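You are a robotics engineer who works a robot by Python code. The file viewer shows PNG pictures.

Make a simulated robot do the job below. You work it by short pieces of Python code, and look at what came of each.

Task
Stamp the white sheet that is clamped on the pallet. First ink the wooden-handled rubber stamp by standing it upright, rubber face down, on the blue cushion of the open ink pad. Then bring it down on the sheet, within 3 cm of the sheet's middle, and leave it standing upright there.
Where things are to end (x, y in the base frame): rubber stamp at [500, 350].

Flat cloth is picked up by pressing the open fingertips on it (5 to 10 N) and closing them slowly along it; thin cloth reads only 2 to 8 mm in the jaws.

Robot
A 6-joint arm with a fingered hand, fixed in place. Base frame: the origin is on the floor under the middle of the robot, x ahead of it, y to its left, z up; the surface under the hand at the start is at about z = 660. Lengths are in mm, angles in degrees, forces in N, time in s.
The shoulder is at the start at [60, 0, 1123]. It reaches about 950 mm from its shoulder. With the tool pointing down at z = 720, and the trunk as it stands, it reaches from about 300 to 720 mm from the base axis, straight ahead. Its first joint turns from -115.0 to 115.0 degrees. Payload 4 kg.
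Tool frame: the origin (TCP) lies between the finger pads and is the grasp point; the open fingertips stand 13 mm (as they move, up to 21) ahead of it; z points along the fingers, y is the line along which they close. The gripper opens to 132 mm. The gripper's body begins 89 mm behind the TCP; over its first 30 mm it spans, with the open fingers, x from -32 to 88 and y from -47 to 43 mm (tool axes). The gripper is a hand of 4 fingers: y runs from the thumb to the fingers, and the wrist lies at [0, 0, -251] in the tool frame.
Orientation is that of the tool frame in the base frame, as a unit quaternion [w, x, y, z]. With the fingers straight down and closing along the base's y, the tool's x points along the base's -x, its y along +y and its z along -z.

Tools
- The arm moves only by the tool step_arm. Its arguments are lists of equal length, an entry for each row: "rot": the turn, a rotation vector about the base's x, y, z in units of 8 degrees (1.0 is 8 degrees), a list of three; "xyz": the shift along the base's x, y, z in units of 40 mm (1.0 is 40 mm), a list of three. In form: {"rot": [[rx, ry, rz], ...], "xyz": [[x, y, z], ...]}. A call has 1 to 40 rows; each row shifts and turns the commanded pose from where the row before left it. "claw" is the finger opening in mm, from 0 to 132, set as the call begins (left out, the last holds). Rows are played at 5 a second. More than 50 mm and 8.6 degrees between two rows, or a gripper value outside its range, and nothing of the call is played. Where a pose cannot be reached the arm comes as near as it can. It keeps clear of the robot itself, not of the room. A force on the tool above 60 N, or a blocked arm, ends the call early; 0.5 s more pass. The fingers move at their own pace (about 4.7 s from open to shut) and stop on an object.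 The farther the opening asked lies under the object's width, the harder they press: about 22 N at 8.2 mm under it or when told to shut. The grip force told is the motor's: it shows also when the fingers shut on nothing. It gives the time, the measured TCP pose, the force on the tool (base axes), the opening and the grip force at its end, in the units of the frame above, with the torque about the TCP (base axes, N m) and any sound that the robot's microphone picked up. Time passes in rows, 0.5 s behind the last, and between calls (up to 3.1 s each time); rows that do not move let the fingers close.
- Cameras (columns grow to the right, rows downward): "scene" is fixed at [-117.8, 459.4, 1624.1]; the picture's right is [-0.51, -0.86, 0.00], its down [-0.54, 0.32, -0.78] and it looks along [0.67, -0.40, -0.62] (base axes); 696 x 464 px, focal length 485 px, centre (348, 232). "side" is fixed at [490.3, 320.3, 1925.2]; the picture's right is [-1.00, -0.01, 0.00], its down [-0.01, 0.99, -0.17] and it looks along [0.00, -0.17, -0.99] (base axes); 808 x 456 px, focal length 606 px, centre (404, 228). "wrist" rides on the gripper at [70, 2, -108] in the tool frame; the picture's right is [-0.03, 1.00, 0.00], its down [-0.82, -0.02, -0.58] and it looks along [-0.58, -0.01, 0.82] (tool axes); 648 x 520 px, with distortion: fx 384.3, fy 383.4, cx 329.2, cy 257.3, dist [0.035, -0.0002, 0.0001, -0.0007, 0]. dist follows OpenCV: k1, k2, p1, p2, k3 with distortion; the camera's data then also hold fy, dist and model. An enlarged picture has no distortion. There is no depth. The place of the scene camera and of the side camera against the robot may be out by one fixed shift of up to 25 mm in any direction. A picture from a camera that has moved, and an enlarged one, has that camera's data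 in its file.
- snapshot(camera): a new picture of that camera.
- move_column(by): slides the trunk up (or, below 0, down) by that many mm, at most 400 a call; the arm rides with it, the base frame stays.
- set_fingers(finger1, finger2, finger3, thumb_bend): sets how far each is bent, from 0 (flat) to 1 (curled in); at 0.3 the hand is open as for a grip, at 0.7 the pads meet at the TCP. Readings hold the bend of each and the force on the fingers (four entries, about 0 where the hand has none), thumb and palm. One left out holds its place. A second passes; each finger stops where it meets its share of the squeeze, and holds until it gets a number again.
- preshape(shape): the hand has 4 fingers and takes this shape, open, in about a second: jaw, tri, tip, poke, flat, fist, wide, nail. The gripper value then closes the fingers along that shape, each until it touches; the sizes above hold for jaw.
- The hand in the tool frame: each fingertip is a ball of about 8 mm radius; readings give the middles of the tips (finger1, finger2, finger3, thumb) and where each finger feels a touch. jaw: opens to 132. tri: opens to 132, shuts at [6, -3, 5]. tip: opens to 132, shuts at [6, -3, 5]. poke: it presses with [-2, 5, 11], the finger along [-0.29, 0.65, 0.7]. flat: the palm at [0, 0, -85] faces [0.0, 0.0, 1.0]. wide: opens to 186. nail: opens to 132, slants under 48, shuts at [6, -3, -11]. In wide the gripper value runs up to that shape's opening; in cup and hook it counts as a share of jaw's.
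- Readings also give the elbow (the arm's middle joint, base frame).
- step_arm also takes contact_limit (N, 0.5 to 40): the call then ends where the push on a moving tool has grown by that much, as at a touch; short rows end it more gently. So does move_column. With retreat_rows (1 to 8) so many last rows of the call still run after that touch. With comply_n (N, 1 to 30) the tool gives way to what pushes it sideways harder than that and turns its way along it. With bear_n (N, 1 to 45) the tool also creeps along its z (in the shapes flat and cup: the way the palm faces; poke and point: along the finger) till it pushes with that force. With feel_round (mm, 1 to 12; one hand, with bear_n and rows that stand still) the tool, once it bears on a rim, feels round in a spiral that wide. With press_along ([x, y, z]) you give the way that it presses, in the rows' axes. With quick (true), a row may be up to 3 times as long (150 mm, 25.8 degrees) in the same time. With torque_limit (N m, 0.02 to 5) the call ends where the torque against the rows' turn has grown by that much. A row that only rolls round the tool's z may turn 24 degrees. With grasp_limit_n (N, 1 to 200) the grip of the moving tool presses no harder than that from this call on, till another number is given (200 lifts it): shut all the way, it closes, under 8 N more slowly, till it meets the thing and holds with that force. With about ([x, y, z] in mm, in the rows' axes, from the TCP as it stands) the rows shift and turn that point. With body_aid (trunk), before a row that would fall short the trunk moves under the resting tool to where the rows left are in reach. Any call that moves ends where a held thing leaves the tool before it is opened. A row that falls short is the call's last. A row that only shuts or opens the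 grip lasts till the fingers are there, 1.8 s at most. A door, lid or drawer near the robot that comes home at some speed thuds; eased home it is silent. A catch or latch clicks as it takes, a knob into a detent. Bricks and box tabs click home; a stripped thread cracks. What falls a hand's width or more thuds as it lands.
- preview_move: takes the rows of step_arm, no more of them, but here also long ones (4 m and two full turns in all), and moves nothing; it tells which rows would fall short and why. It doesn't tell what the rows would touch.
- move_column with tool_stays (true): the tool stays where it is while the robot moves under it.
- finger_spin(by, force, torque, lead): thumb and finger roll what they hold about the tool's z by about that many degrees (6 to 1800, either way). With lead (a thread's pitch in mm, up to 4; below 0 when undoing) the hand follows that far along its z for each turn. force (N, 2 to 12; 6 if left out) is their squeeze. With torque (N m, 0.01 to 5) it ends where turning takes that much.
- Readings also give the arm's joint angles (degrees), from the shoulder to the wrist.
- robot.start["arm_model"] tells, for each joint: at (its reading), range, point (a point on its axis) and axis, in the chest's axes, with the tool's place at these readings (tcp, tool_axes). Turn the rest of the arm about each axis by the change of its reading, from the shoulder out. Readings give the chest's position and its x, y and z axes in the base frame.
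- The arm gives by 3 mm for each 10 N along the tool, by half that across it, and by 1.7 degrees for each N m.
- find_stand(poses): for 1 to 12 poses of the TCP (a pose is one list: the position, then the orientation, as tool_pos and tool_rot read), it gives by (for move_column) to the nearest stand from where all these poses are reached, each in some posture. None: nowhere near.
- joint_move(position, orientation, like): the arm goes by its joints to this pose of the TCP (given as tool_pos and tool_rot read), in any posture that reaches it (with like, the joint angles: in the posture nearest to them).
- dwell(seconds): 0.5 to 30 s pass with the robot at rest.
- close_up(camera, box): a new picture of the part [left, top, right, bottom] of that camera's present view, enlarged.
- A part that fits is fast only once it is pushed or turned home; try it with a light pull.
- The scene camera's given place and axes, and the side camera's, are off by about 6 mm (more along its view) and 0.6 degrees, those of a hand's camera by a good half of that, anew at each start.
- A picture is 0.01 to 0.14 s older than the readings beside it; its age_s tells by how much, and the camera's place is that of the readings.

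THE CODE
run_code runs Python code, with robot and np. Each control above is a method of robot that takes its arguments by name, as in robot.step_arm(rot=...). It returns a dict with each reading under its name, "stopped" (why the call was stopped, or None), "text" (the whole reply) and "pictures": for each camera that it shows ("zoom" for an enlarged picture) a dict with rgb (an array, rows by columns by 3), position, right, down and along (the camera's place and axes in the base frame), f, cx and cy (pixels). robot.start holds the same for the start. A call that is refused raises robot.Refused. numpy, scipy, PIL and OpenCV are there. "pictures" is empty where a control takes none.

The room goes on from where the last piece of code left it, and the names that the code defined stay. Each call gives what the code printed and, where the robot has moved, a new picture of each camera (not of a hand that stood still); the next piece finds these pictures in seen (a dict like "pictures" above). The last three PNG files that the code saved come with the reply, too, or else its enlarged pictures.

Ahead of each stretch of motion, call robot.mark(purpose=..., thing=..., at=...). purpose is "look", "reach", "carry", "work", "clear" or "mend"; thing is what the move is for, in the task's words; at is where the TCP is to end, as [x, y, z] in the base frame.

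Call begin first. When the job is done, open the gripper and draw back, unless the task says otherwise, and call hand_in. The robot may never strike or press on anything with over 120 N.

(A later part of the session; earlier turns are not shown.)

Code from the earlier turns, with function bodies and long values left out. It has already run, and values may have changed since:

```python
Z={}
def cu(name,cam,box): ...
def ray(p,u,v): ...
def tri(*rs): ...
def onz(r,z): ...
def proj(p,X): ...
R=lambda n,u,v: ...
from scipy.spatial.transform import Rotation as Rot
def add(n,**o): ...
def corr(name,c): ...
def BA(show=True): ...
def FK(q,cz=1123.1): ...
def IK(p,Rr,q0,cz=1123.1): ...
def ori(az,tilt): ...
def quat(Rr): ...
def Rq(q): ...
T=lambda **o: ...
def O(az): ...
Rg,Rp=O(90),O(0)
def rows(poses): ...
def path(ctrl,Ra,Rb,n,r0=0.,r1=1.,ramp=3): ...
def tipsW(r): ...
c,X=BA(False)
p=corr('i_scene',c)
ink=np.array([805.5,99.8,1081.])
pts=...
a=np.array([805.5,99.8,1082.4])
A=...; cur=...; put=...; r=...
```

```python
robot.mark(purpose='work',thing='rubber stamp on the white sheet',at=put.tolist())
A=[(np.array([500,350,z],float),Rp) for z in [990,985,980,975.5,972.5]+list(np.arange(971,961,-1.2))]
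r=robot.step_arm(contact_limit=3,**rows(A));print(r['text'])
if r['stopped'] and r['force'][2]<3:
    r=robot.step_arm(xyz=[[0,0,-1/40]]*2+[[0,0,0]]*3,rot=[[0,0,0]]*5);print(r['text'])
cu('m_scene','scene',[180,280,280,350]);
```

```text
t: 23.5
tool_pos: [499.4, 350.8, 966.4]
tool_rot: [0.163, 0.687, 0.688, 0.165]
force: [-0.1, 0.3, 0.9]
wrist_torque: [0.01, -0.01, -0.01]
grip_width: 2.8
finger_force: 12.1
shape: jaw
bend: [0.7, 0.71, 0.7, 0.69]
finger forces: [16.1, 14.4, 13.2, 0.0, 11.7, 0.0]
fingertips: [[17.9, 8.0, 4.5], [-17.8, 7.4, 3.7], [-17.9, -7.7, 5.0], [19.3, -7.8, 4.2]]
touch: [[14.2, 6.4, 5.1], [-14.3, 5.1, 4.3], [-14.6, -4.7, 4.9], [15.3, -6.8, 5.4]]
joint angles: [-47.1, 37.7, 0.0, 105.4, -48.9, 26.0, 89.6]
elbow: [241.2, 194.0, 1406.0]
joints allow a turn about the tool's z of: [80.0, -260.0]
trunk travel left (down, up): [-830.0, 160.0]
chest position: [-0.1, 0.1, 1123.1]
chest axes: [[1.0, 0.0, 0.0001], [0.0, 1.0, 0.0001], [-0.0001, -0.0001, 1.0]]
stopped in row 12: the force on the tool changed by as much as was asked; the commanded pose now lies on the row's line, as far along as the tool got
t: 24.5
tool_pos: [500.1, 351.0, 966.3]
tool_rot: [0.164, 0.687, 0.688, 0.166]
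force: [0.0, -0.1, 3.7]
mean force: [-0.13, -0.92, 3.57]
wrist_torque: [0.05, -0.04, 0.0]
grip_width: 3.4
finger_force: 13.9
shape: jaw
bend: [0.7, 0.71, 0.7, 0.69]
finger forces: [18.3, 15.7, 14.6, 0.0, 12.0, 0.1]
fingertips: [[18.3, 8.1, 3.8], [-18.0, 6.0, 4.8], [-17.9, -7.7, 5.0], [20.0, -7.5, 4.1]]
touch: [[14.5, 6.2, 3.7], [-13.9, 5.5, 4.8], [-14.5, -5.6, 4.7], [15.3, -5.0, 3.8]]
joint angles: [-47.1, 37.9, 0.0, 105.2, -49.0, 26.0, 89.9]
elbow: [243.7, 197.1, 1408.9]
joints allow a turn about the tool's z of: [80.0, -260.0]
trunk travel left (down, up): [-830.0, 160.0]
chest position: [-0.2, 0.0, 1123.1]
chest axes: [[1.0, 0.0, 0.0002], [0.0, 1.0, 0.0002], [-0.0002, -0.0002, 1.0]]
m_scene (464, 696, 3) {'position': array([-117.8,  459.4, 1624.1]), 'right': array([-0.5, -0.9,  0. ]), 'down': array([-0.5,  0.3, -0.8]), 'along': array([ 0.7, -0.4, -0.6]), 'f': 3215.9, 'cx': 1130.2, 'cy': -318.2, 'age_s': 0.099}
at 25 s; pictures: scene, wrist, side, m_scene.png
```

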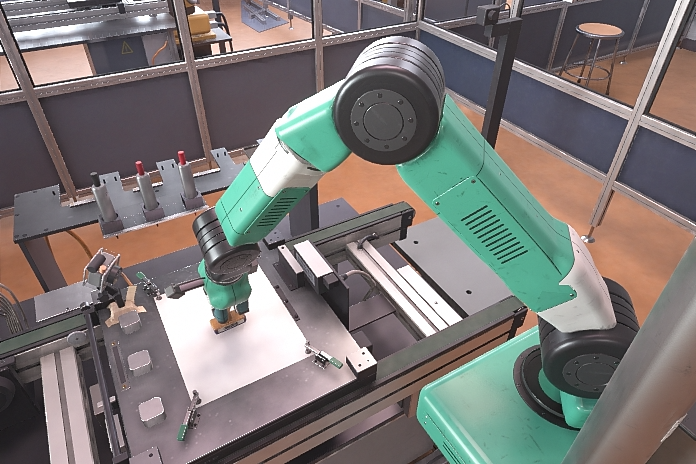

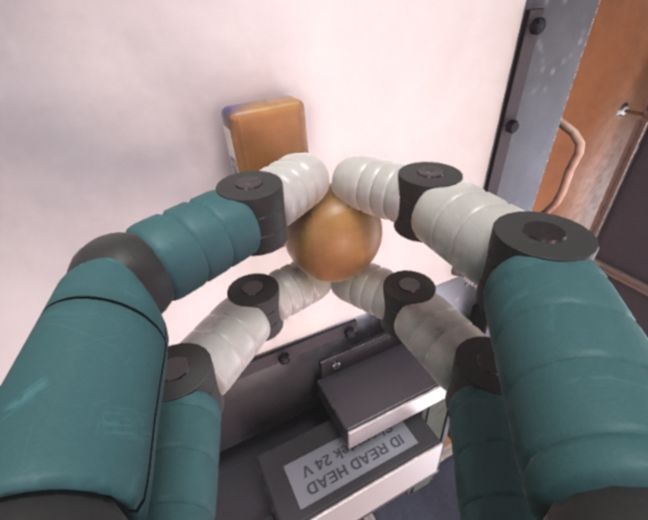

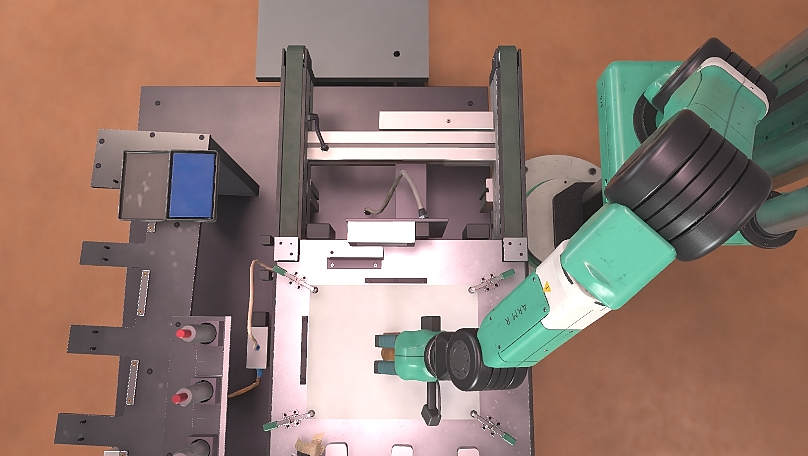

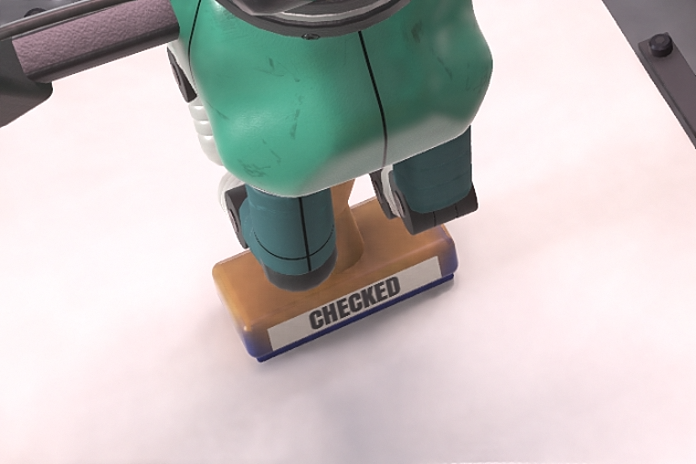

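```python
a=np.array([500,350,964.4]);zp=Rp.apply([0,0,1]);end=a-150*zp
robot.mark(purpose='clear',thing='rubber stamp',at=end.tolist())
r=robot.step_arm(claw=44,xyz=[[0,0,0]],rot=[[0,0,0]]);print(r['text'])
if r['grip_width']>32 and max(r['finger forces'])<1:
    r=robot.step_arm(claw=70,**rows(path([a,end],Rp,Rp,8)));print(r['text'])
cu('n_scene','scene',[180,280,280,350]);cu('n_side','side',[290,275,500,430]);cu('n2_side','side',[85,120,245,235]);
```

```text
t: 26.3
tool_pos: [500.2, 351.0, 965.8]
tool_rot: [0.165, 0.687, 0.688, 0.166]
force: [-0.8, -0.3, 3.9]
mean force: [0.1, -0.37, 1.88]
wrist_torque: [0.02, -0.08, 0.01]
grip_width: 45.5
finger_force: 0.0
shape: jaw
bend: [0.56, 0.56, 0.57, 0.56]
finger forces: [1.5, 1.7, 0.1, 0.0, 0.1, 0.0]
fingertips: [[18.2, 30.5, 5.3], [-18.3, 30.9, 5.0], [-18.2, -30.4, 4.4], [18.4, -31.0, 4.9]]
touch: [[11.9, 27.5, 7.9], [-12.9, 28.9, 8.2], -, -]
joint angles: [-47.2, 37.9, 0.0, 105.3, -49.4, 25.9, 90.2]
elbow: [242.1, 195.8, 1409.3]
joints allow a turn about the tool's z of: [80.0, -260.0]
trunk travel left (down, up): [-830.0, 160.0]
chest position: [-0.2, 0.1, 1123.2]
chest axes: [[1.0, 0.0, 0.0002], [0.0, 1.0, 0.0001], [-0.0002, -0.0001, 1.0]]
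n_scene (464, 696, 3) {'position': array([-117.8,  459.4, 1624.1]), 'right': array([-0.5, -0.9,  0. ]), 'down': array([-0.5,  0.3, -0.8]), 'along': array([ 0.7, -0.4, -0.6]), 'f': 3215.9, 'cx': 1130.2, 'cy': -318.2, 'age_s': 0.034}
n_side (456, 808, 3) {'position': array([ 490.3,  320.3, 1925.2]), 'right': array([-1., -0.,  0.]), 'down': array([-0. ,  1. , -0.2]), 'along': array([ 0. , -0.2, -1. ]), 'f': 1782.6, 'cx': 430.5, 'cy': -138.3, 'age_s': 0.074}
n2_side (456, 808, 3) {'position': array([ 490.3,  320.3, 1925.2]), 'right': array([-1., -0.,  0.]), 'down': array([-0. ,  1. , -0.2]), 'along': array([ 0. , -0.2, -1. ]), 'f': 2402.6, 'cx': 1351.7, 'cy': 428.2, 'age_s': 0.074}
at 26 s; pictures: scene, wrist, side, n_scene.png, n_side.png, n2_side.png
```

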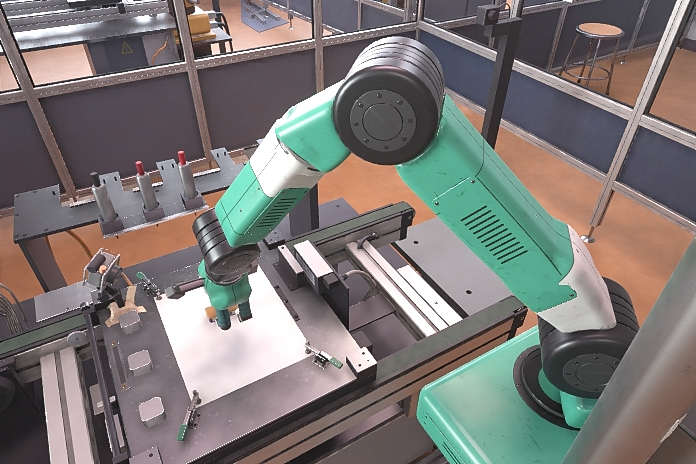

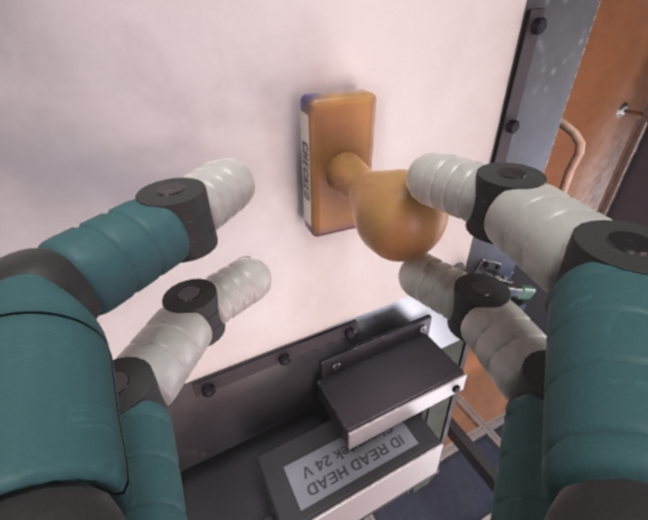

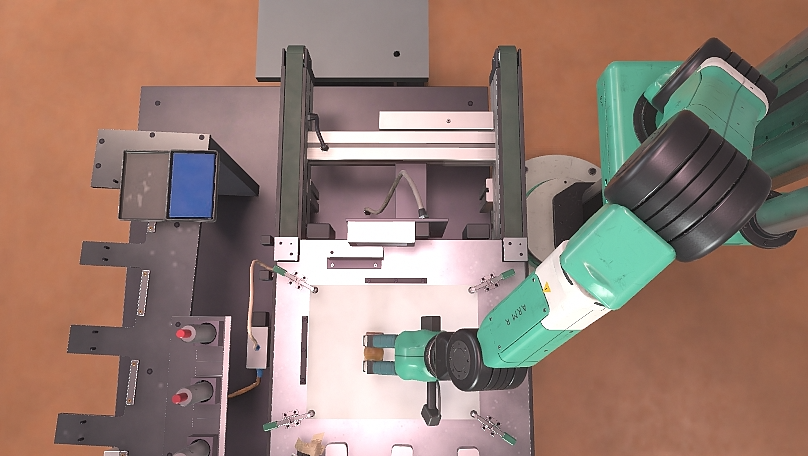

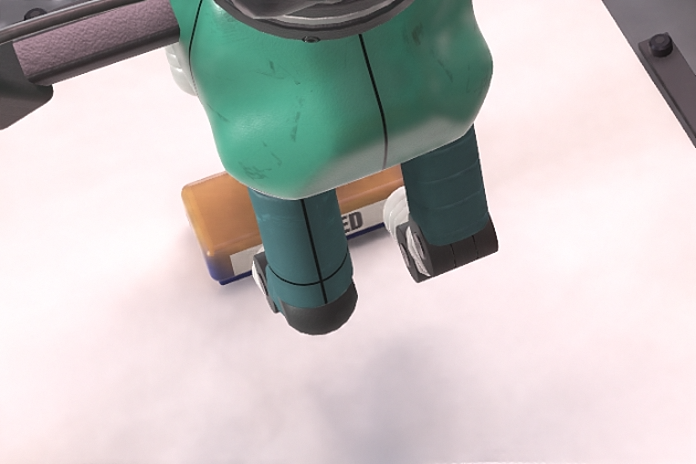

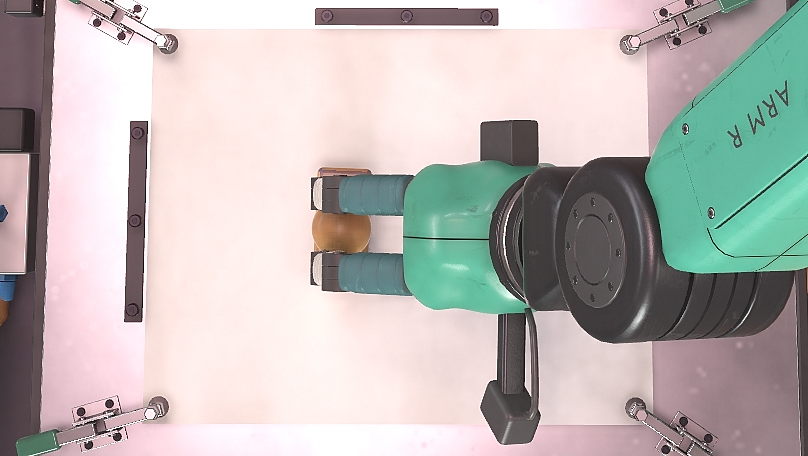

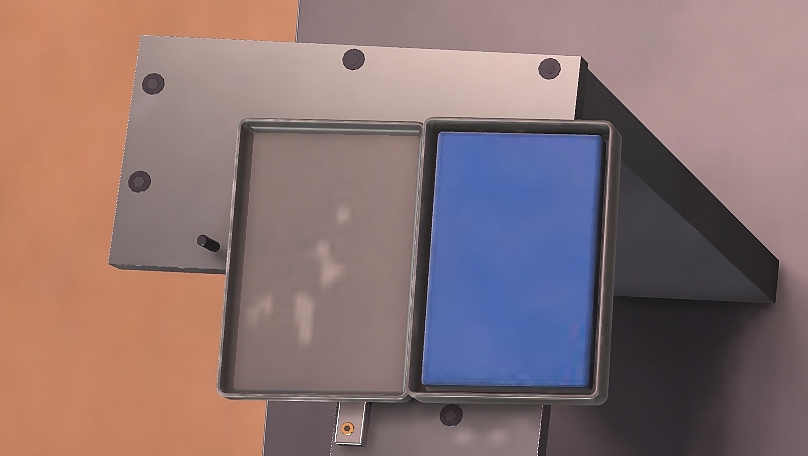

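```python
r5=r
cu('o_wrist','wrist',[200,50,500,290]);cu('o_side','side',[345,315,435,385]);cu('o_scene','scene',[190,285,265,335])
T=lambda **o: tri(*[ray(corr(k,c),*uv) for k,uv in o.items()])
Z['w5_wrist']=seen['wrist']
print('knob',T(w5_wrist=(400,215),n_side=(341,231)))
print('blk',T(w5_wrist=(309,102),n_scene=(209,249)),'before',T(l_wrist=(224,203),l_scene=(288,220)))
for n,uv in[('m_scene',(260,362)),('m_scene',(453,277)),('n_scene',(222,286))]:print(n,onz(ray(corr(n,c),*uv),901))
for t in tipsW(r5):print(t)
```

```text
o_wrist (520, 648, 3) {'position': array([ 452.7,  422.3, 1062. ]), 'right': array([ 0.9, -0. ,  0.5]), 'down': array([-0.3, -0.8,  0.5]), 'along': array([ 0.4, -0.6, -0.7]), 'f': 834.8, 'cx': 279.2, 'cy': 447.6, 'age_s': 0.038}
o_side (456, 808, 3) {'position': array([ 490.3,  320.3, 1925.2]), 'right': array([-1., -0.,  0.]), 'down': array([-0. ,  1. , -0.2]), 'along': array([ 0. , -0.2, -1. ]), 'f': 3947.1, 'cx': 495.2, 'cy': -566.7, 'age_s': 0.074}
o_scene (464, 696, 3) {'position': array([-117.8,  459.4, 1624.1]), 'right': array([-0.5, -0.9,  0. ]), 'down': array([-0.5,  0.3, -0.8]), 'along': array([ 0.7, -0.4, -0.6]), 'f': 4502.3, 'cx': 1466.2, 'cy': -491.8, 'age_s': 0.034}
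knob (array([529.4, 352.8, 962.3]), [0.2, 0.2])
blk (array([515.7, 383.1, 920.9]), [1.1, 1.1]) before (array([483.9, 382. , 943.9]), [1.2, 1.2])
m_scene [488.  380.1 901. ]
m_scene [490.4 322.8 901. ]
n_scene [519.8 380.7 901. ]
[529.7 369.2 975. ]
[530.  332.7 975.4]
[475.2 332.8 948. ]
[474.8 369.4 947.3]
at 26 s; pictures: o_wrist.png, o_side.png, o_scene.png
```

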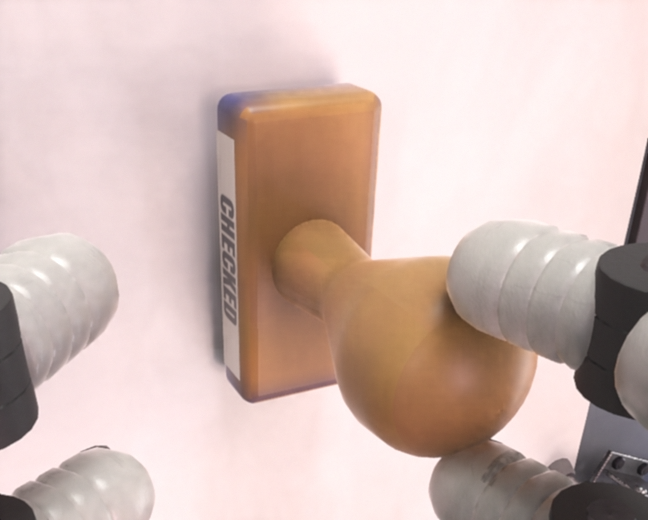

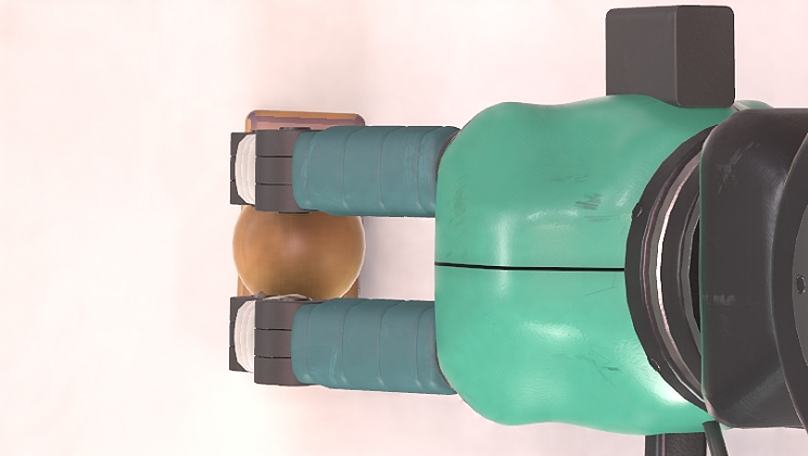

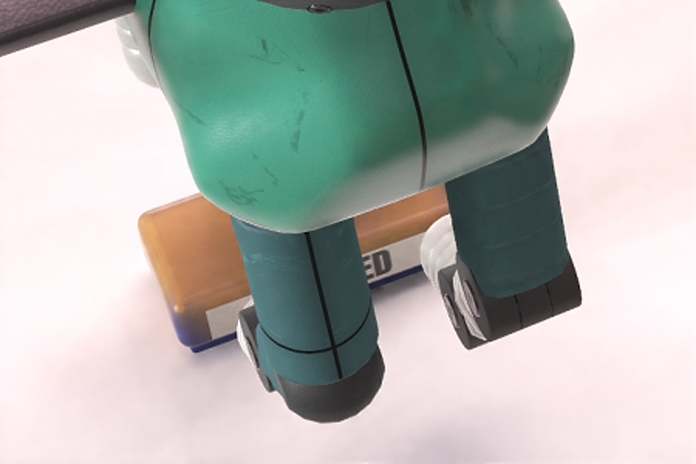

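```python
robot.mark(purpose='mend',thing='rubber stamp',at=[529.4,334.3,967.])
A=[(np.array([500,350,z],float),Rp) for z in [964.4,965.2,966,966.8,967.6,968.4,969.4,970.6]]
r=robot.step_arm(**rows(A));cur=A[-1];print(r['text']);r6=r
cu('p_wrist','wrist',[200,50,500,290]);cu('p_side','side',[345,315,435,385]);cu('p_scene','scene',[190,285,265,335]);
```

```text
t: 28.1
tool_pos: [499.5, 350.0, 970.3]
tool_rot: [0.164, 0.688, 0.688, 0.165]
force: [0.3, 0.2, 0.2]
wrist_torque: [-0.03, 0.0, 0.0]
grip_width: 45.1
finger_force: 0.1
shape: jaw
bend: [0.57, 0.57, 0.57, 0.56]
finger forces: [0.1, 0.0, 0.0, 0.1, 0.0, 0.0]
fingertips: [[18.2, 30.5, 5.3], [-18.0, 30.7, 6.1], [-18.2, -30.4, 4.4], [18.4, -31.0, 4.9]]
joint angles: [-47.1, 37.4, 0.0, 105.2, -48.0, 26.4, 88.7]
elbow: [241.1, 194.7, 1409.1]
joints allow a turn about the tool's z of: [80.0, -260.0]
trunk travel left (down, up): [-830.0, 160.0]
chest position: [-0.0, 0.2, 1123.1]
chest axes: [[1.0, 0.0, 0.0], [0.0, 1.0, 0.0], [0.0, 0.0, 1.0]]
p_wrist (520, 648, 3) {'position': array([ 452. ,  421.1, 1067.3]), 'right': array([ 0.9, -0. ,  0.5]), 'down': array([-0.3, -0.8,  0.5]), 'along': array([ 0.4, -0.6, -0.7]), 'f': 834.8, 'cx': 279.2, 'cy': 447.6, 'age_s': 0.04}
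p_side (456, 808, 3) {'position': array([ 490.3,  320.3, 1925.2]), 'right': array([-1., -0.,  0.]), 'down': array([-0. ,  1. , -0.2]), 'along': array([ 0. , -0.2, -1. ]), 'f': 3947.1, 'cx': 495.2, 'cy': -566.7, 'age_s': 0.077}
p_scene (464, 696, 3) {'position': array([-117.8,  459.4, 1624.1]), 'right': array([-0.5, -0.9,  0. ]), 'down': array([-0.5,  0.3, -0.8]), 'along': array([ 0.7, -0.4, -0.6]), 'f': 4502.3, 'cx': 1466.2, 'cy': -491.8, 'age_s': 0.037}
at 28 s; pictures: scene, wrist, side, p_wrist.png, p_side.png, p_scene.png
```

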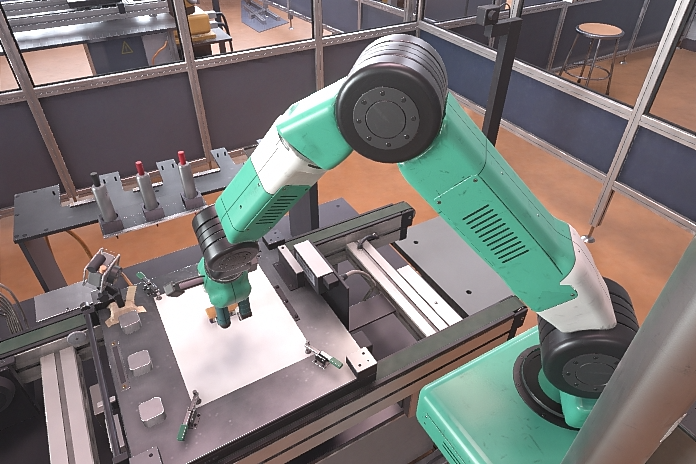

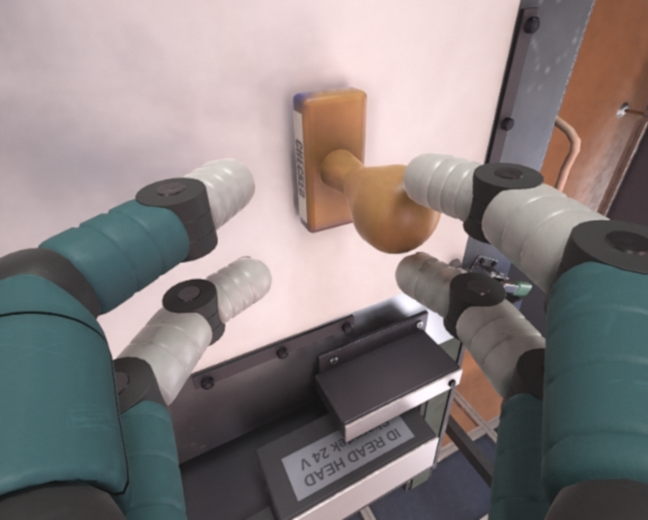

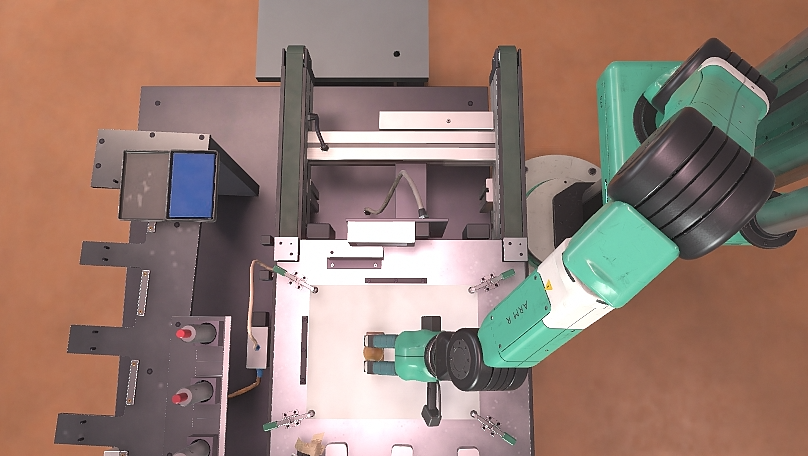

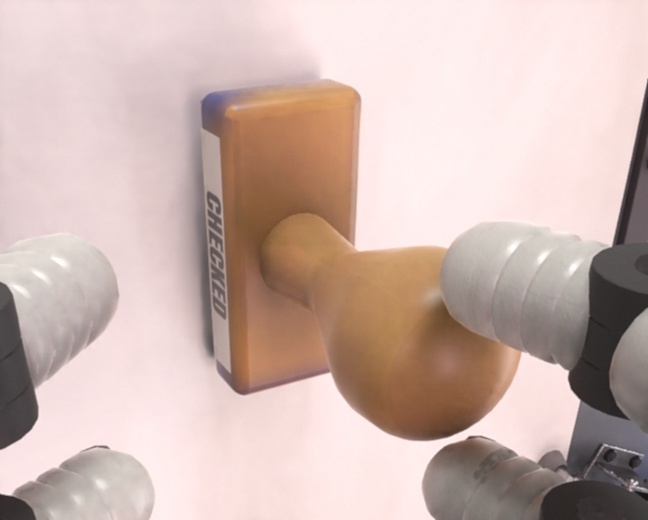

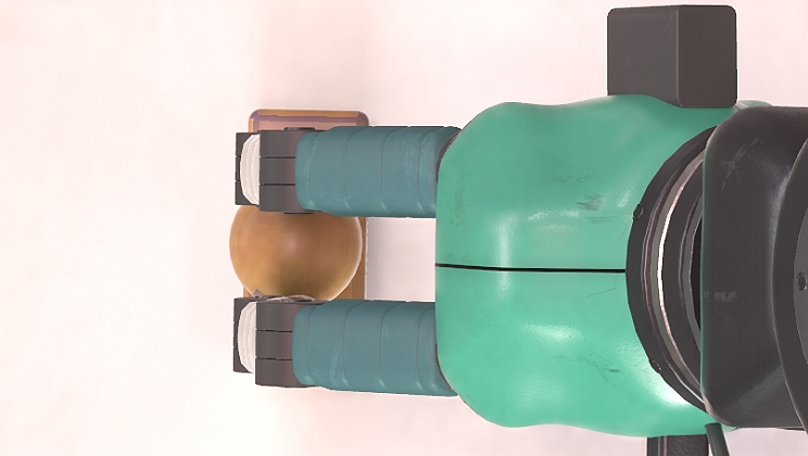

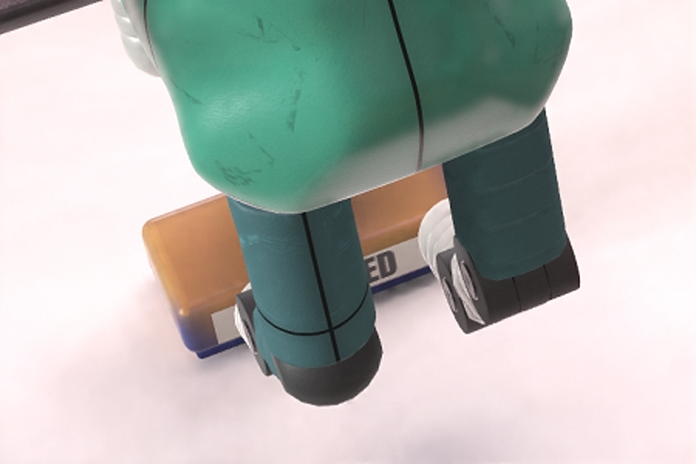

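```python
k2=T(p_wrist=(424,343),p_side=(296,248));print(k2)
k2=np.array([530.,351.7,962.4])
Rv=ori(0,0)*Rot.from_euler('z',90,degrees=True)
k0=Rp.inv().apply(k2-cur[0]);print(k0)
keys=np.array([k0,[2.5,19,25],[4,13,28],[8,7,29],[12,3,28],[16,1,25],[18.3,0,20],[18.3,0,14],[18.3,0,8],[18.3,0,4.]])
fr=[0,.08,.24,.42,.6,.78,.92,1,1,1]
rv=(Rv*Rp.inv()).as_rotvec()
A=[]
for k,f in zip(keys,fr):
    Rr=Rot.from_rotvec(rv*f)*Rp;A.append((k2-Rr.apply(k),Rr));print(A[-1][0],np.linalg.norm(np.array(r6['fingertips'])-k,axis=1).min())
pv=robot.preview_move(**rows(A));print(pv['text'])
if 'every row is in reach' in pv['text']:
    robot.mark(purpose='mend',thing='rubber stamp',at=A[-1][0].tolist())
    r=robot.step_arm(claw=50,**rows(A));cur=A[-1];print(r['text']);r7=r
    cu('q_wrist','wrist',[180,20,480,260]);cu('q_scene','scene',[170,265,270,345])
    for t in tipsW(r):print(t)
```

```text
(array([529.5, 351.9, 963.7]), [0.0, 0.0])
[ 1.7 23.  20.9]
[500.  350.  970.6] 23.928201827663134
[502.3 349.2 977.1] 27.691695506053794
[508.  347.7 984.1] 31.987184933970042
[515.4 343.7 988.4] 34.89957019792651
[521.8 339.7 989.3] 36.19364585117117
[526.4 335.7 987.2] 35.54124364734583
[529.2 333.4 982.4] 33.8577908316535
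[530.  333.4 976.4] 31.716714836186927
[530.  333.4 970.4] 30.619438270484324
[530.  333.4 966.4] 30.52785613173647
every row is in reach
fingertips at the last pose, as now bent (base frame): [[559.0, 352.0, 961.0], [559.0, 316.0, 960.0], [499.0, 316.0, 961.0], [498.0, 352.0, 961.0]]
t: 30.3
tool_pos: [529.9, 334.3, 966.4]
tool_rot: [-0.001, 0.707, 0.707, -0.002]
force: [0.0, -0.7, -0.6]
wrist_torque: [0.0, 0.01, 0.02]
grip_width: 50.3
finger_force: 0.0
shape: jaw
bend: [0.55, 0.55, 0.55, 0.55]
finger forces: [0.0, 0.0, 0.0, 0.0, 0.1, 0.1]
fingertips: [[17.9, 33.8, 5.7], [-18.4, 32.3, 4.8], [-17.9, -33.0, 4.5], [17.7, -32.0, 5.3]]
joint angles: [-35.4, 47.0, 0.0, 78.5, 0.1, 54.7, 35.4]
elbow: [312.0, 180.2, 1361.9]
joints allow a turn about the tool's z of: [130.0, -200.0]
trunk travel left (down, up): [-830.0, 160.0]
chest position: [0.1, 0.2, 1123.1]
chest axes: [[1.0, 0.0, 0.0], [0.0, 1.0, 0.0], [0.0, 0.0, 1.0]]
q_wrist (520, 648, 3) {'position': array([ 532.1,  404.2, 1073.6]), 'right': array([ 1., -0., -0.]), 'down': array([-0. , -0.8,  0.6]), 'along': array([-0. , -0.6, -0.8]), 'f': 834.5, 'cx': 321.9, 'cy': 511.7, 'age_s': 0.043}
q_scene (464, 696, 3) {'position': array([-117.8,  459.4, 1624.1]), 'right': array([-0.5, -0.9,  0. ]), 'down': array([-0.5,  0.3, -0.8]), 'along': array([ 0.7, -0.4, -0.6]), 'f': 2813.9, 'cx': 1090.4, 'cy': -191.4, 'age_s': 0.04}
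[563.7 352.2 960.5]
[562.2 315.9 961.5]
[496.9 316.4 962.1]
[497.9 352.  961.2]
at 30 s; pictures: scene, wrist, side, q_wrist.png, q_scene.png
```

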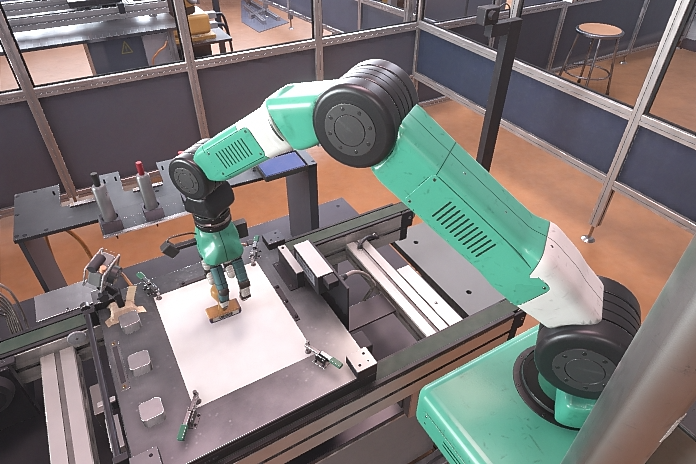

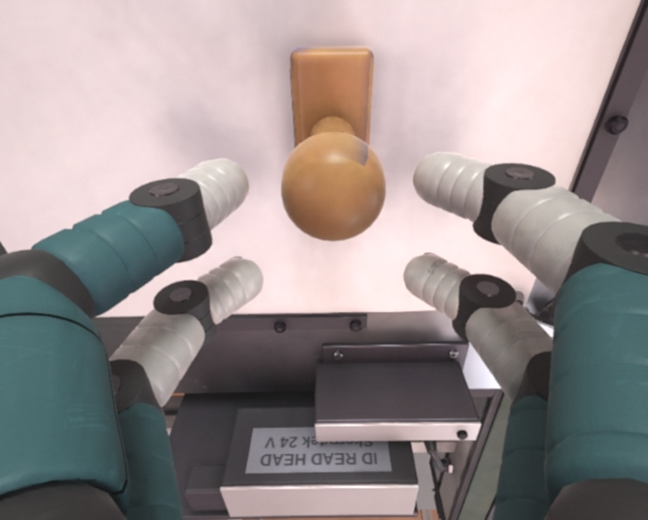

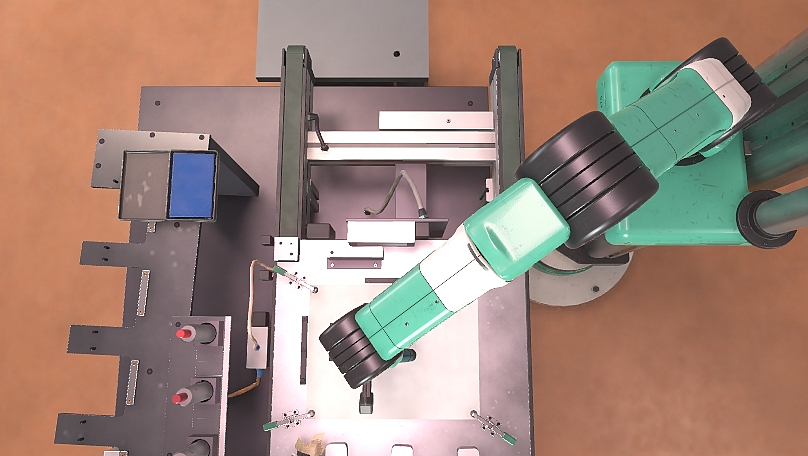

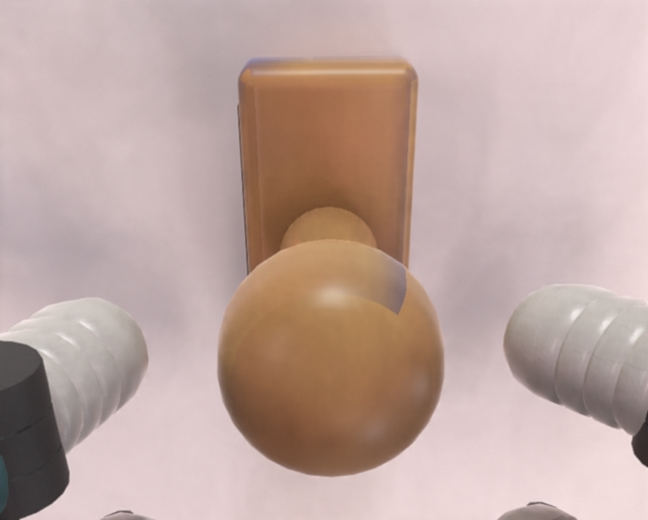

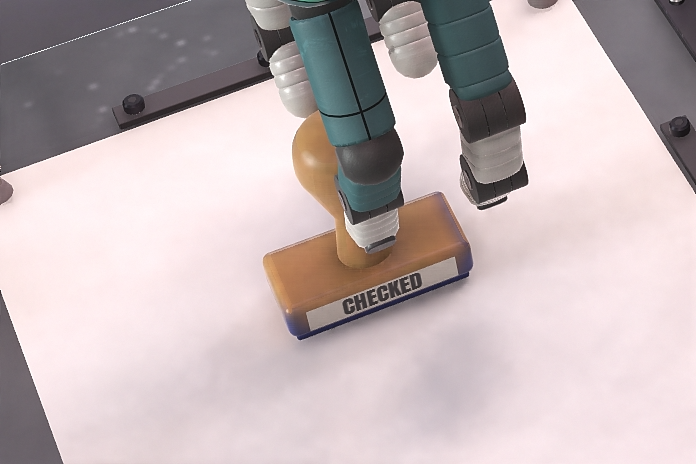

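```python
r=robot.step_arm(claw=23,grasp_limit_n=8,xyz=[[0,0,0]],rot=[[0,0,0]]);print(r['text']);r8=r
cu('r_wrist','wrist',[180,20,480,260]);cu('r_scene','scene',[170,265,270,345]);
```

```text
t: 31.5
tool_pos: [530.1, 334.1, 966.6]
tool_rot: [-0.001, 0.707, 0.707, -0.001]
force: [0.8, 0.1, 1.1]
mean force: [-0.03, 0.19, 0.12]
wrist_torque: [0.01, -0.04, -0.03]
grip_width: 24.0
finger_force: 7.2
shape: jaw
bend: [0.62, 0.71, 0.71, 0.62]
finger forces: [6.3, 0.0, 0.0, 0.0, 6.4, 0.1]
fingertips: [[18.0, 21.5, 4.4], [-18.1, 9.1, 1.6], [-18.2, -7.7, 1.2], [17.9, -20.1, 5.1]]
touch: [[18.1, 15.5, 6.6], -, -, [17.4, -14.6, 6.1]]
joint angles: [-35.4, 46.9, 0.0, 78.5, 0.1, 54.7, 35.4]
elbow: [311.7, 179.8, 1365.3]
joints allow a turn about the tool's z of: [130.0, -200.0]
trunk travel left (down, up): [-830.0, 160.0]
chest position: [-0.0, 0.2, 1123.2]
chest axes: [[1.0, 0.0, 0.0], [0.0, 1.0, 0.0], [0.0, 0.0, 1.0]]
r_wrist (520, 648, 3) {'position': array([ 532.2,  404. , 1073.9]), 'right': array([ 1., -0., -0.]), 'down': array([-0. , -0.8,  0.6]), 'along': array([-0. , -0.6, -0.8]), 'f': 834.5, 'cx': 321.9, 'cy': 511.7, 'age_s': 0.028}
r_scene (464, 696, 3) {'position': array([-117.8,  459.4, 1624.1]), 'right': array([-0.5, -0.9,  0. ]), 'down': array([-0.5,  0.3, -0.8]), 'along': array([ 0.7, -0.4, -0.6]), 'f': 2813.9, 'cx': 1090.4, 'cy': -191.4, 'age_s': 0.058}
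at 31 s; pictures: scene, wrist, side, r_wrist.png, r_scene.png
```

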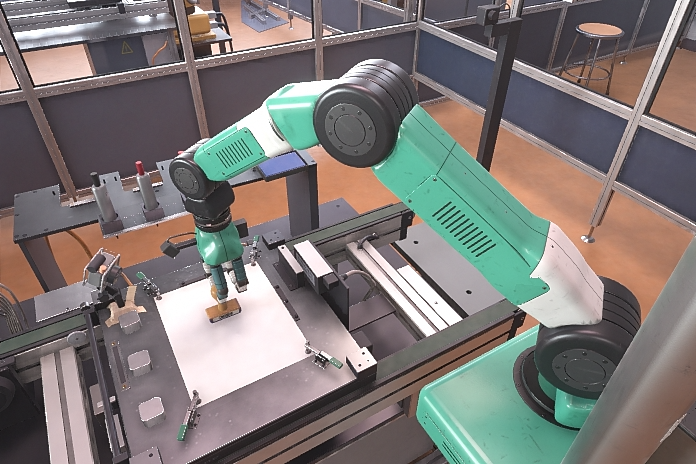

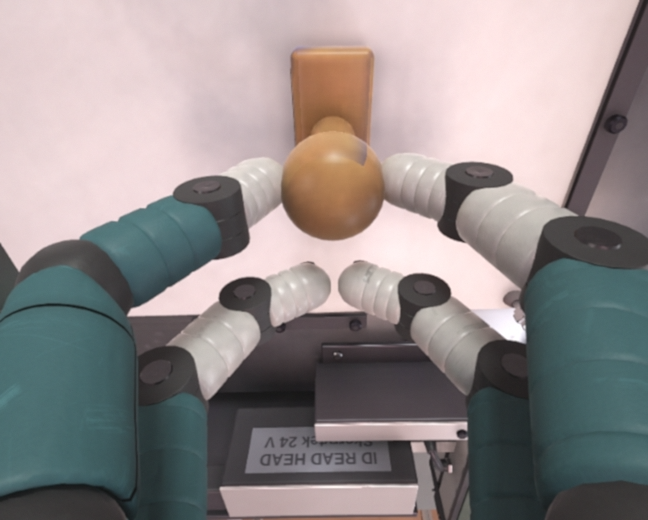

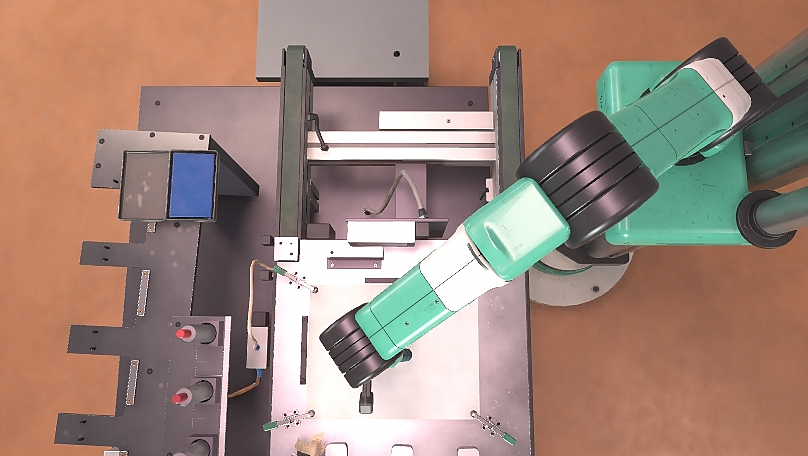

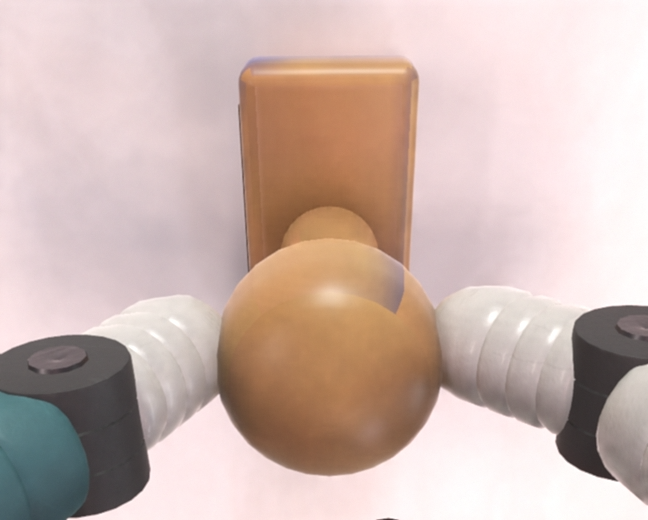

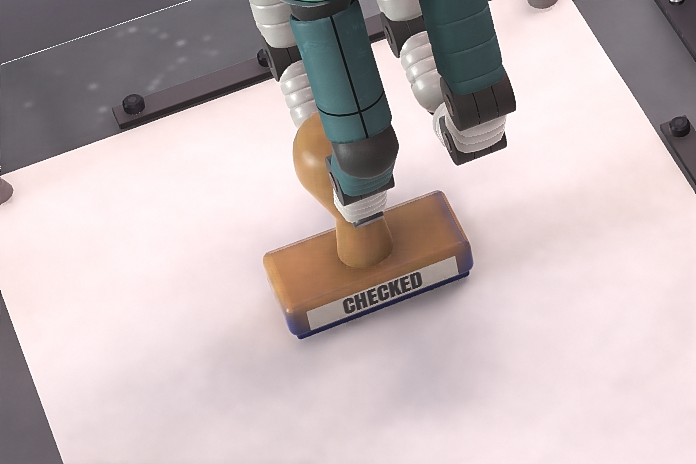

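```python
g=cur[0];e=g+[-30,-1.7,0]
robot.mark(purpose='mend',thing='rubber stamp',at=e.tolist())
A=path([g,g+[0,0,16],e+[0,0,18],e+[0,0,5]],Rv,Rv,7,ramp=2)
r=robot.step_arm(**rows(A));cur=A[-1];print(r['text'])
cu('s_scene','scene',[170,265,270,345])
if not r['stopped'] and r['grip_width']>20:
    A=[(e+[0,0,z],Rv) for z in[5,3.5,2,.8,-.2,-1,-1.6,-1.6,-1.6]]
    r=robot.step_arm(contact_limit=7,**rows(A));cur=A[-1];print(r['text'])
cu('t_wrist','wrist',[180,20,480,260]);cu('t_scene','scene',[170,265,270,345]);
```

```text
t: 33.4
tool_pos: [499.7, 333.5, 971.1]
tool_rot: [-0.001, 0.707, 0.707, -0.002]
force: [1.0, -0.5, -0.4]
wrist_torque: [0.01, 0.01, -0.03]
grip_width: 24.6
finger_force: 4.2
shape: jaw
bend: [0.62, 0.65, 0.66, 0.62]
finger forces: [2.6, 0.0, 0.0, 0.0, 2.6, 0.1]
fingertips: [[18.4, 22.0, 6.5], [-17.7, 16.3, 4.1], [-17.9, -16.1, 4.5], [18.4, -21.5, 5.8]]
touch: [[18.3, 16.6, 7.1], -, -, [16.4, -14.8, 6.9]]
joint angles: [-37.0, 43.2, 0.0, 85.5, 0.1, 51.4, 37.0]
elbow: [295.2, 176.6, 1379.3]
joints allow a turn about the tool's z of: [130.0, -210.0]
trunk travel left (down, up): [-830.0, 160.0]
chest position: [-0.1, 0.2, 1123.1]
chest axes: [[1.0, 0.0, 0.0001], [0.0, 1.0, 0.0], [-0.0001, 0.0, 1.0]]
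s_scene (464, 696, 3) {'position': array([-117.8,  459.4, 1624.1]), 'right': array([-0.5, -0.9,  0. ]), 'down': array([-0.5,  0.3, -0.8]), 'along': array([ 0.7, -0.4, -0.6]), 'f': 2813.9, 'cx': 1090.4, 'cy': -191.4, 'age_s': 0.077}
t: 35.6
tool_pos: [498.5, 331.5, 965.8]
tool_rot: [-0.001, 0.708, 0.706, 0.0]
force: [-0.2, 0.1, 3.2]
mean force: [-0.13, -0.35, 3.56]
wrist_torque: [0.06, 0.01, 0.01]
grip_width: 23.6
finger_force: 2.5
shape: jaw
bend: [0.62, 0.66, 0.67, 0.63]
finger forces: [4.3, 0.0, 0.0, 0.1, 4.4, 0.0]
fingertips: [[18.4, 22.0, 6.5], [-19.1, 14.8, 4.0], [-17.9, -14.7, 3.8], [18.4, -21.5, 5.8]]
touch: [[18.4, 15.9, 7.1], -, -, [16.7, -14.5, 6.8]]
joint angles: [-37.0, 43.6, 0.0, 85.8, 0.2, 50.6, 36.9]
elbow: [295.2, 178.1, 1377.0]
joints allow a turn about the tool's z of: [130.0, -210.0]
trunk travel left (down, up): [-830.0, 160.0]
chest position: [-0.3, 0.0, 1123.2]
chest axes: [[1.0, 0.0, 0.0003], [0.0, 1.0, 0.0002], [-0.0003, -0.0002, 1.0]]
t_wrist (520, 648, 3) {'position': array([ 501.3,  403.8, 1074.4]), 'right': array([ 1., -0., -0.]), 'down': array([-0. , -0.8,  0.6]), 'along': array([-0. , -0.6, -0.8]), 'f': 834.5, 'cx': 321.9, 'cy': 511.7, 'age_s': 0.033}
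t_scene (464, 696, 3) {'position': array([-117.8,  459.4, 1624.1]), 'right': array([-0.5, -0.9,  0. ]), 'down': array([-0.5,  0.3, -0.8]), 'along': array([ 0.7, -0.4, -0.6]), 'f': 2813.9, 'cx': 1090.4, 'cy': -191.4, 'age_s': 0.097}
at 36 s; pictures: scene, wrist, side, s_scene.png, t_wrist.png, t_scene.png
```

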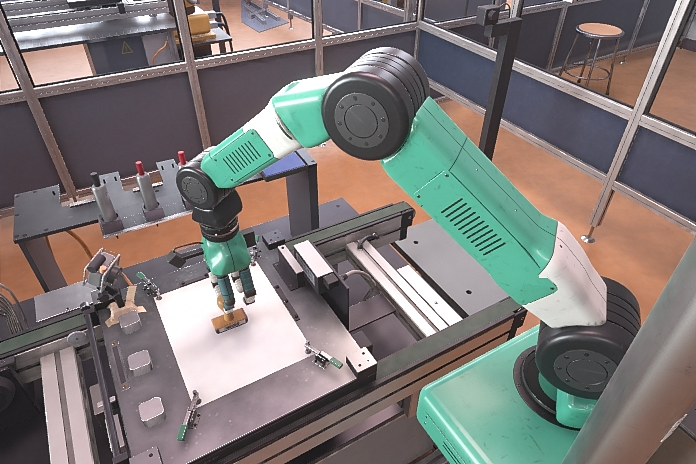

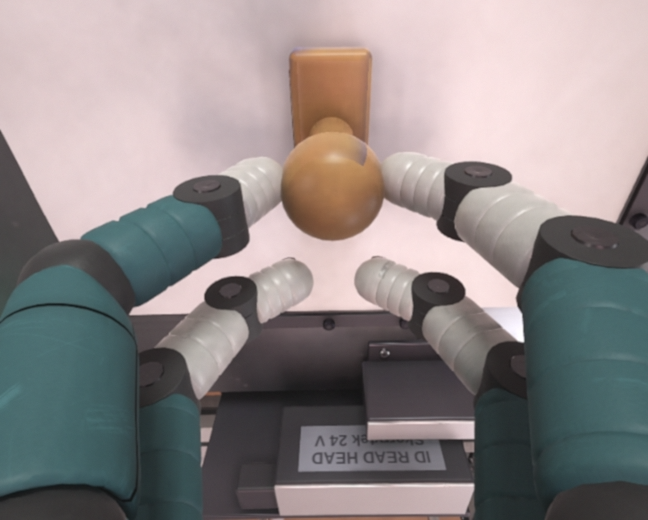

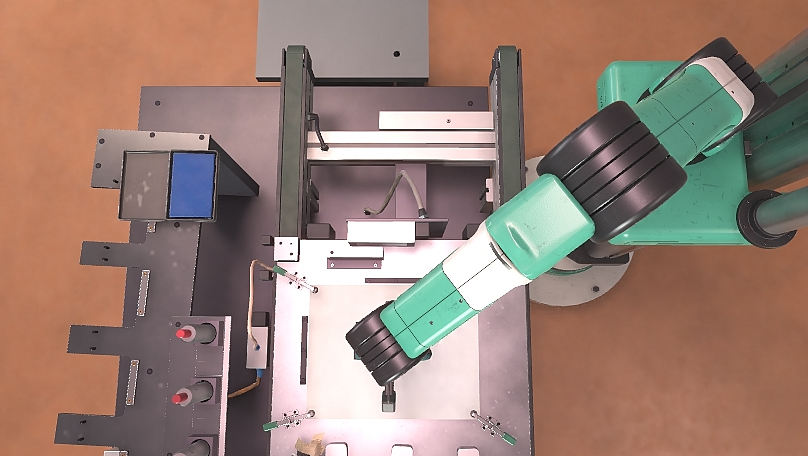

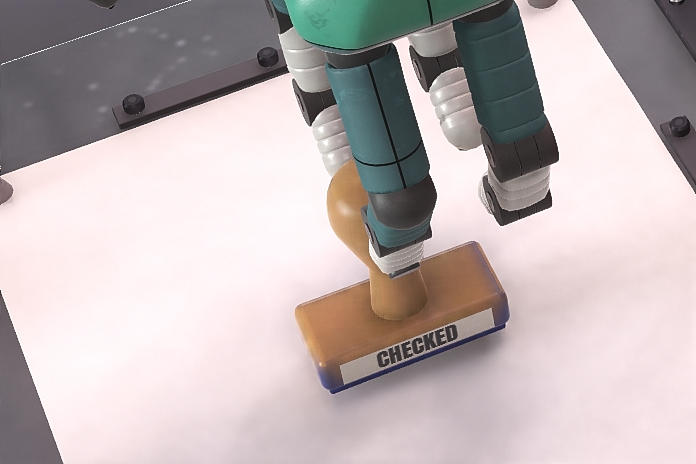

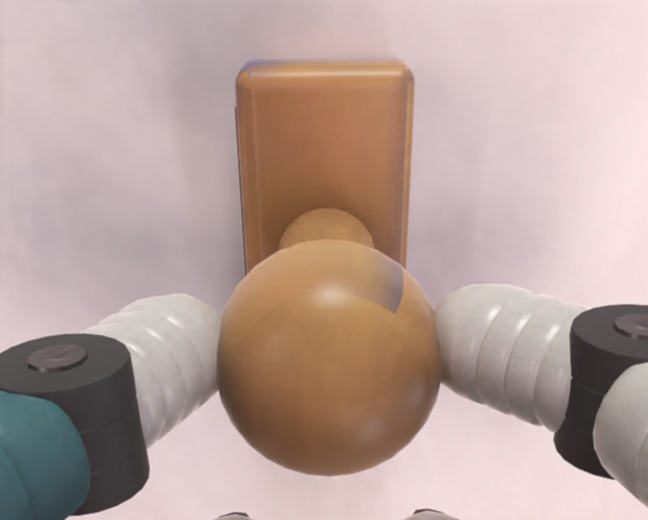

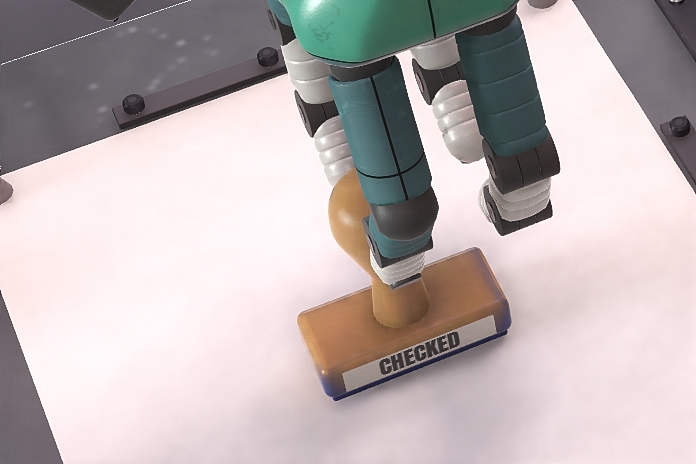

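```python
g=cur[0];end=g+[0,0,130]
robot.mark(purpose='clear',thing='rubber stamp',at=end.tolist())
r=robot.step_arm(claw=48,xyz=[[0,0,0]],rot=[[0,0,0]]);print(r['text'])
if r['grip_width']>40 and max(r['finger forces'])<.7:
    r=robot.step_arm(claw=80,**rows(path([g,end],Rv,Rv,7)));print(r['text'])
cu('u_wrist','wrist',[180,0,480,240]);cu('u_scene','scene',[110,230,390,450]);cu('v_scene','scene',[225,125,330,195]);
```

```text
t: 37.5
tool_pos: [498.5, 331.4, 966.3]
tool_rot: [-0.001, 0.708, 0.707, -0.002]
force: [-0.7, 0.4, -0.3]
mean force: [0.21, -0.03, 0.68]
wrist_torque: [0.03, -0.02, -0.01]
grip_width: 49.7
finger_force: 0.0
shape: jaw
bend: [0.55, 0.56, 0.56, 0.54]
finger forces: [0.1, 0.0, 0.1, 0.1, 0.0, 0.0]
fingertips: [[17.5, 32.1, 4.7], [-18.0, 30.9, 4.8], [-18.1, -30.8, 5.3], [17.9, -33.3, 4.9]]
joint angles: [-37.0, 43.6, 0.0, 85.7, 0.1, 50.9, 37.0]
elbow: [295.2, 178.1, 1377.0]
joints allow a turn about the tool's z of: [130.0, -210.0]
trunk travel left (down, up): [-830.0, 160.0]
chest position: [-0.0, 0.2, 1123.1]
chest axes: [[1.0, 0.0, 0.0], [0.0, 1.0, 0.0], [0.0, 0.0, 1.0]]
t: 39.2
tool_pos: [498.9, 333.6, 1094.9]
tool_rot: [-0.001, 0.708, 0.707, -0.001]
force: [-0.1, 0.3, 0.2]
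wrist_torque: [0.01, 0.02, 0.0]
grip_width: 77.8
finger_force: 0.1
shape: jaw
bend: [0.46, 0.46, 0.46, 0.47]
finger forces: [0.0, 0.0, 0.0, 0.0, 0.0, 0.0]
fingertips: [[17.8, 48.0, 5.1], [-17.2, 48.6, 5.2], [-17.9, -48.4, 5.3], [18.4, -46.3, 5.4]]
joint angles: [-37.1, 35.7, 0.0, 75.0, 0.1, 69.4, 37.1]
elbow: [266.4, 154.6, 1414.9]
joints allow a turn about the tool's z of: [130.0, -210.0]
trunk travel left (down, up): [-830.0, 160.0]
chest position: [-0.0, 0.2, 1123.1]
chest axes: [[1.0, 0.0, 0.0], [0.0, 1.0, 0.0], [0.0, 0.0, 1.0]]
u_wrist (520, 648, 3) {'position': array([ 501.8,  403.4, 1202.9]), 'right': array([ 1., -0., -0.]), 'down': array([-0. , -0.8,  0.6]), 'along': array([-0. , -0.6, -0.8]), 'f': 834.5, 'cx': 321.9, 'cy': 554.4, 'age_s': 0.038}
u_scene (464, 696, 3) {'position': array([-117.8,  459.4, 1624.1]), 'right': array([-0.5, -0.9,  0. ]), 'down': array([-0.5,  0.3, -0.8]), 'along': array([ 0.7, -0.4, -0.6]), 'f': 1023.2, 'cx': 554.7, 'cy': 4.2, 'age_s': 0.035}
v_scene (464, 696, 3) {'position': array([-117.8,  459.4, 1624.1]), 'right': array([-0.5, -0.9,  0. ]), 'down': array([-0.5,  0.3, -0.8]), 'along': array([ 0.7, -0.4, -0.6]), 'f': 3215.9, 'cx': 815.3, 'cy': 709.3, 'age_s': 0.035}
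at 39 s; pictures: scene, wrist, side, u_wrist.png, u_scene.png, v_scene.png
```

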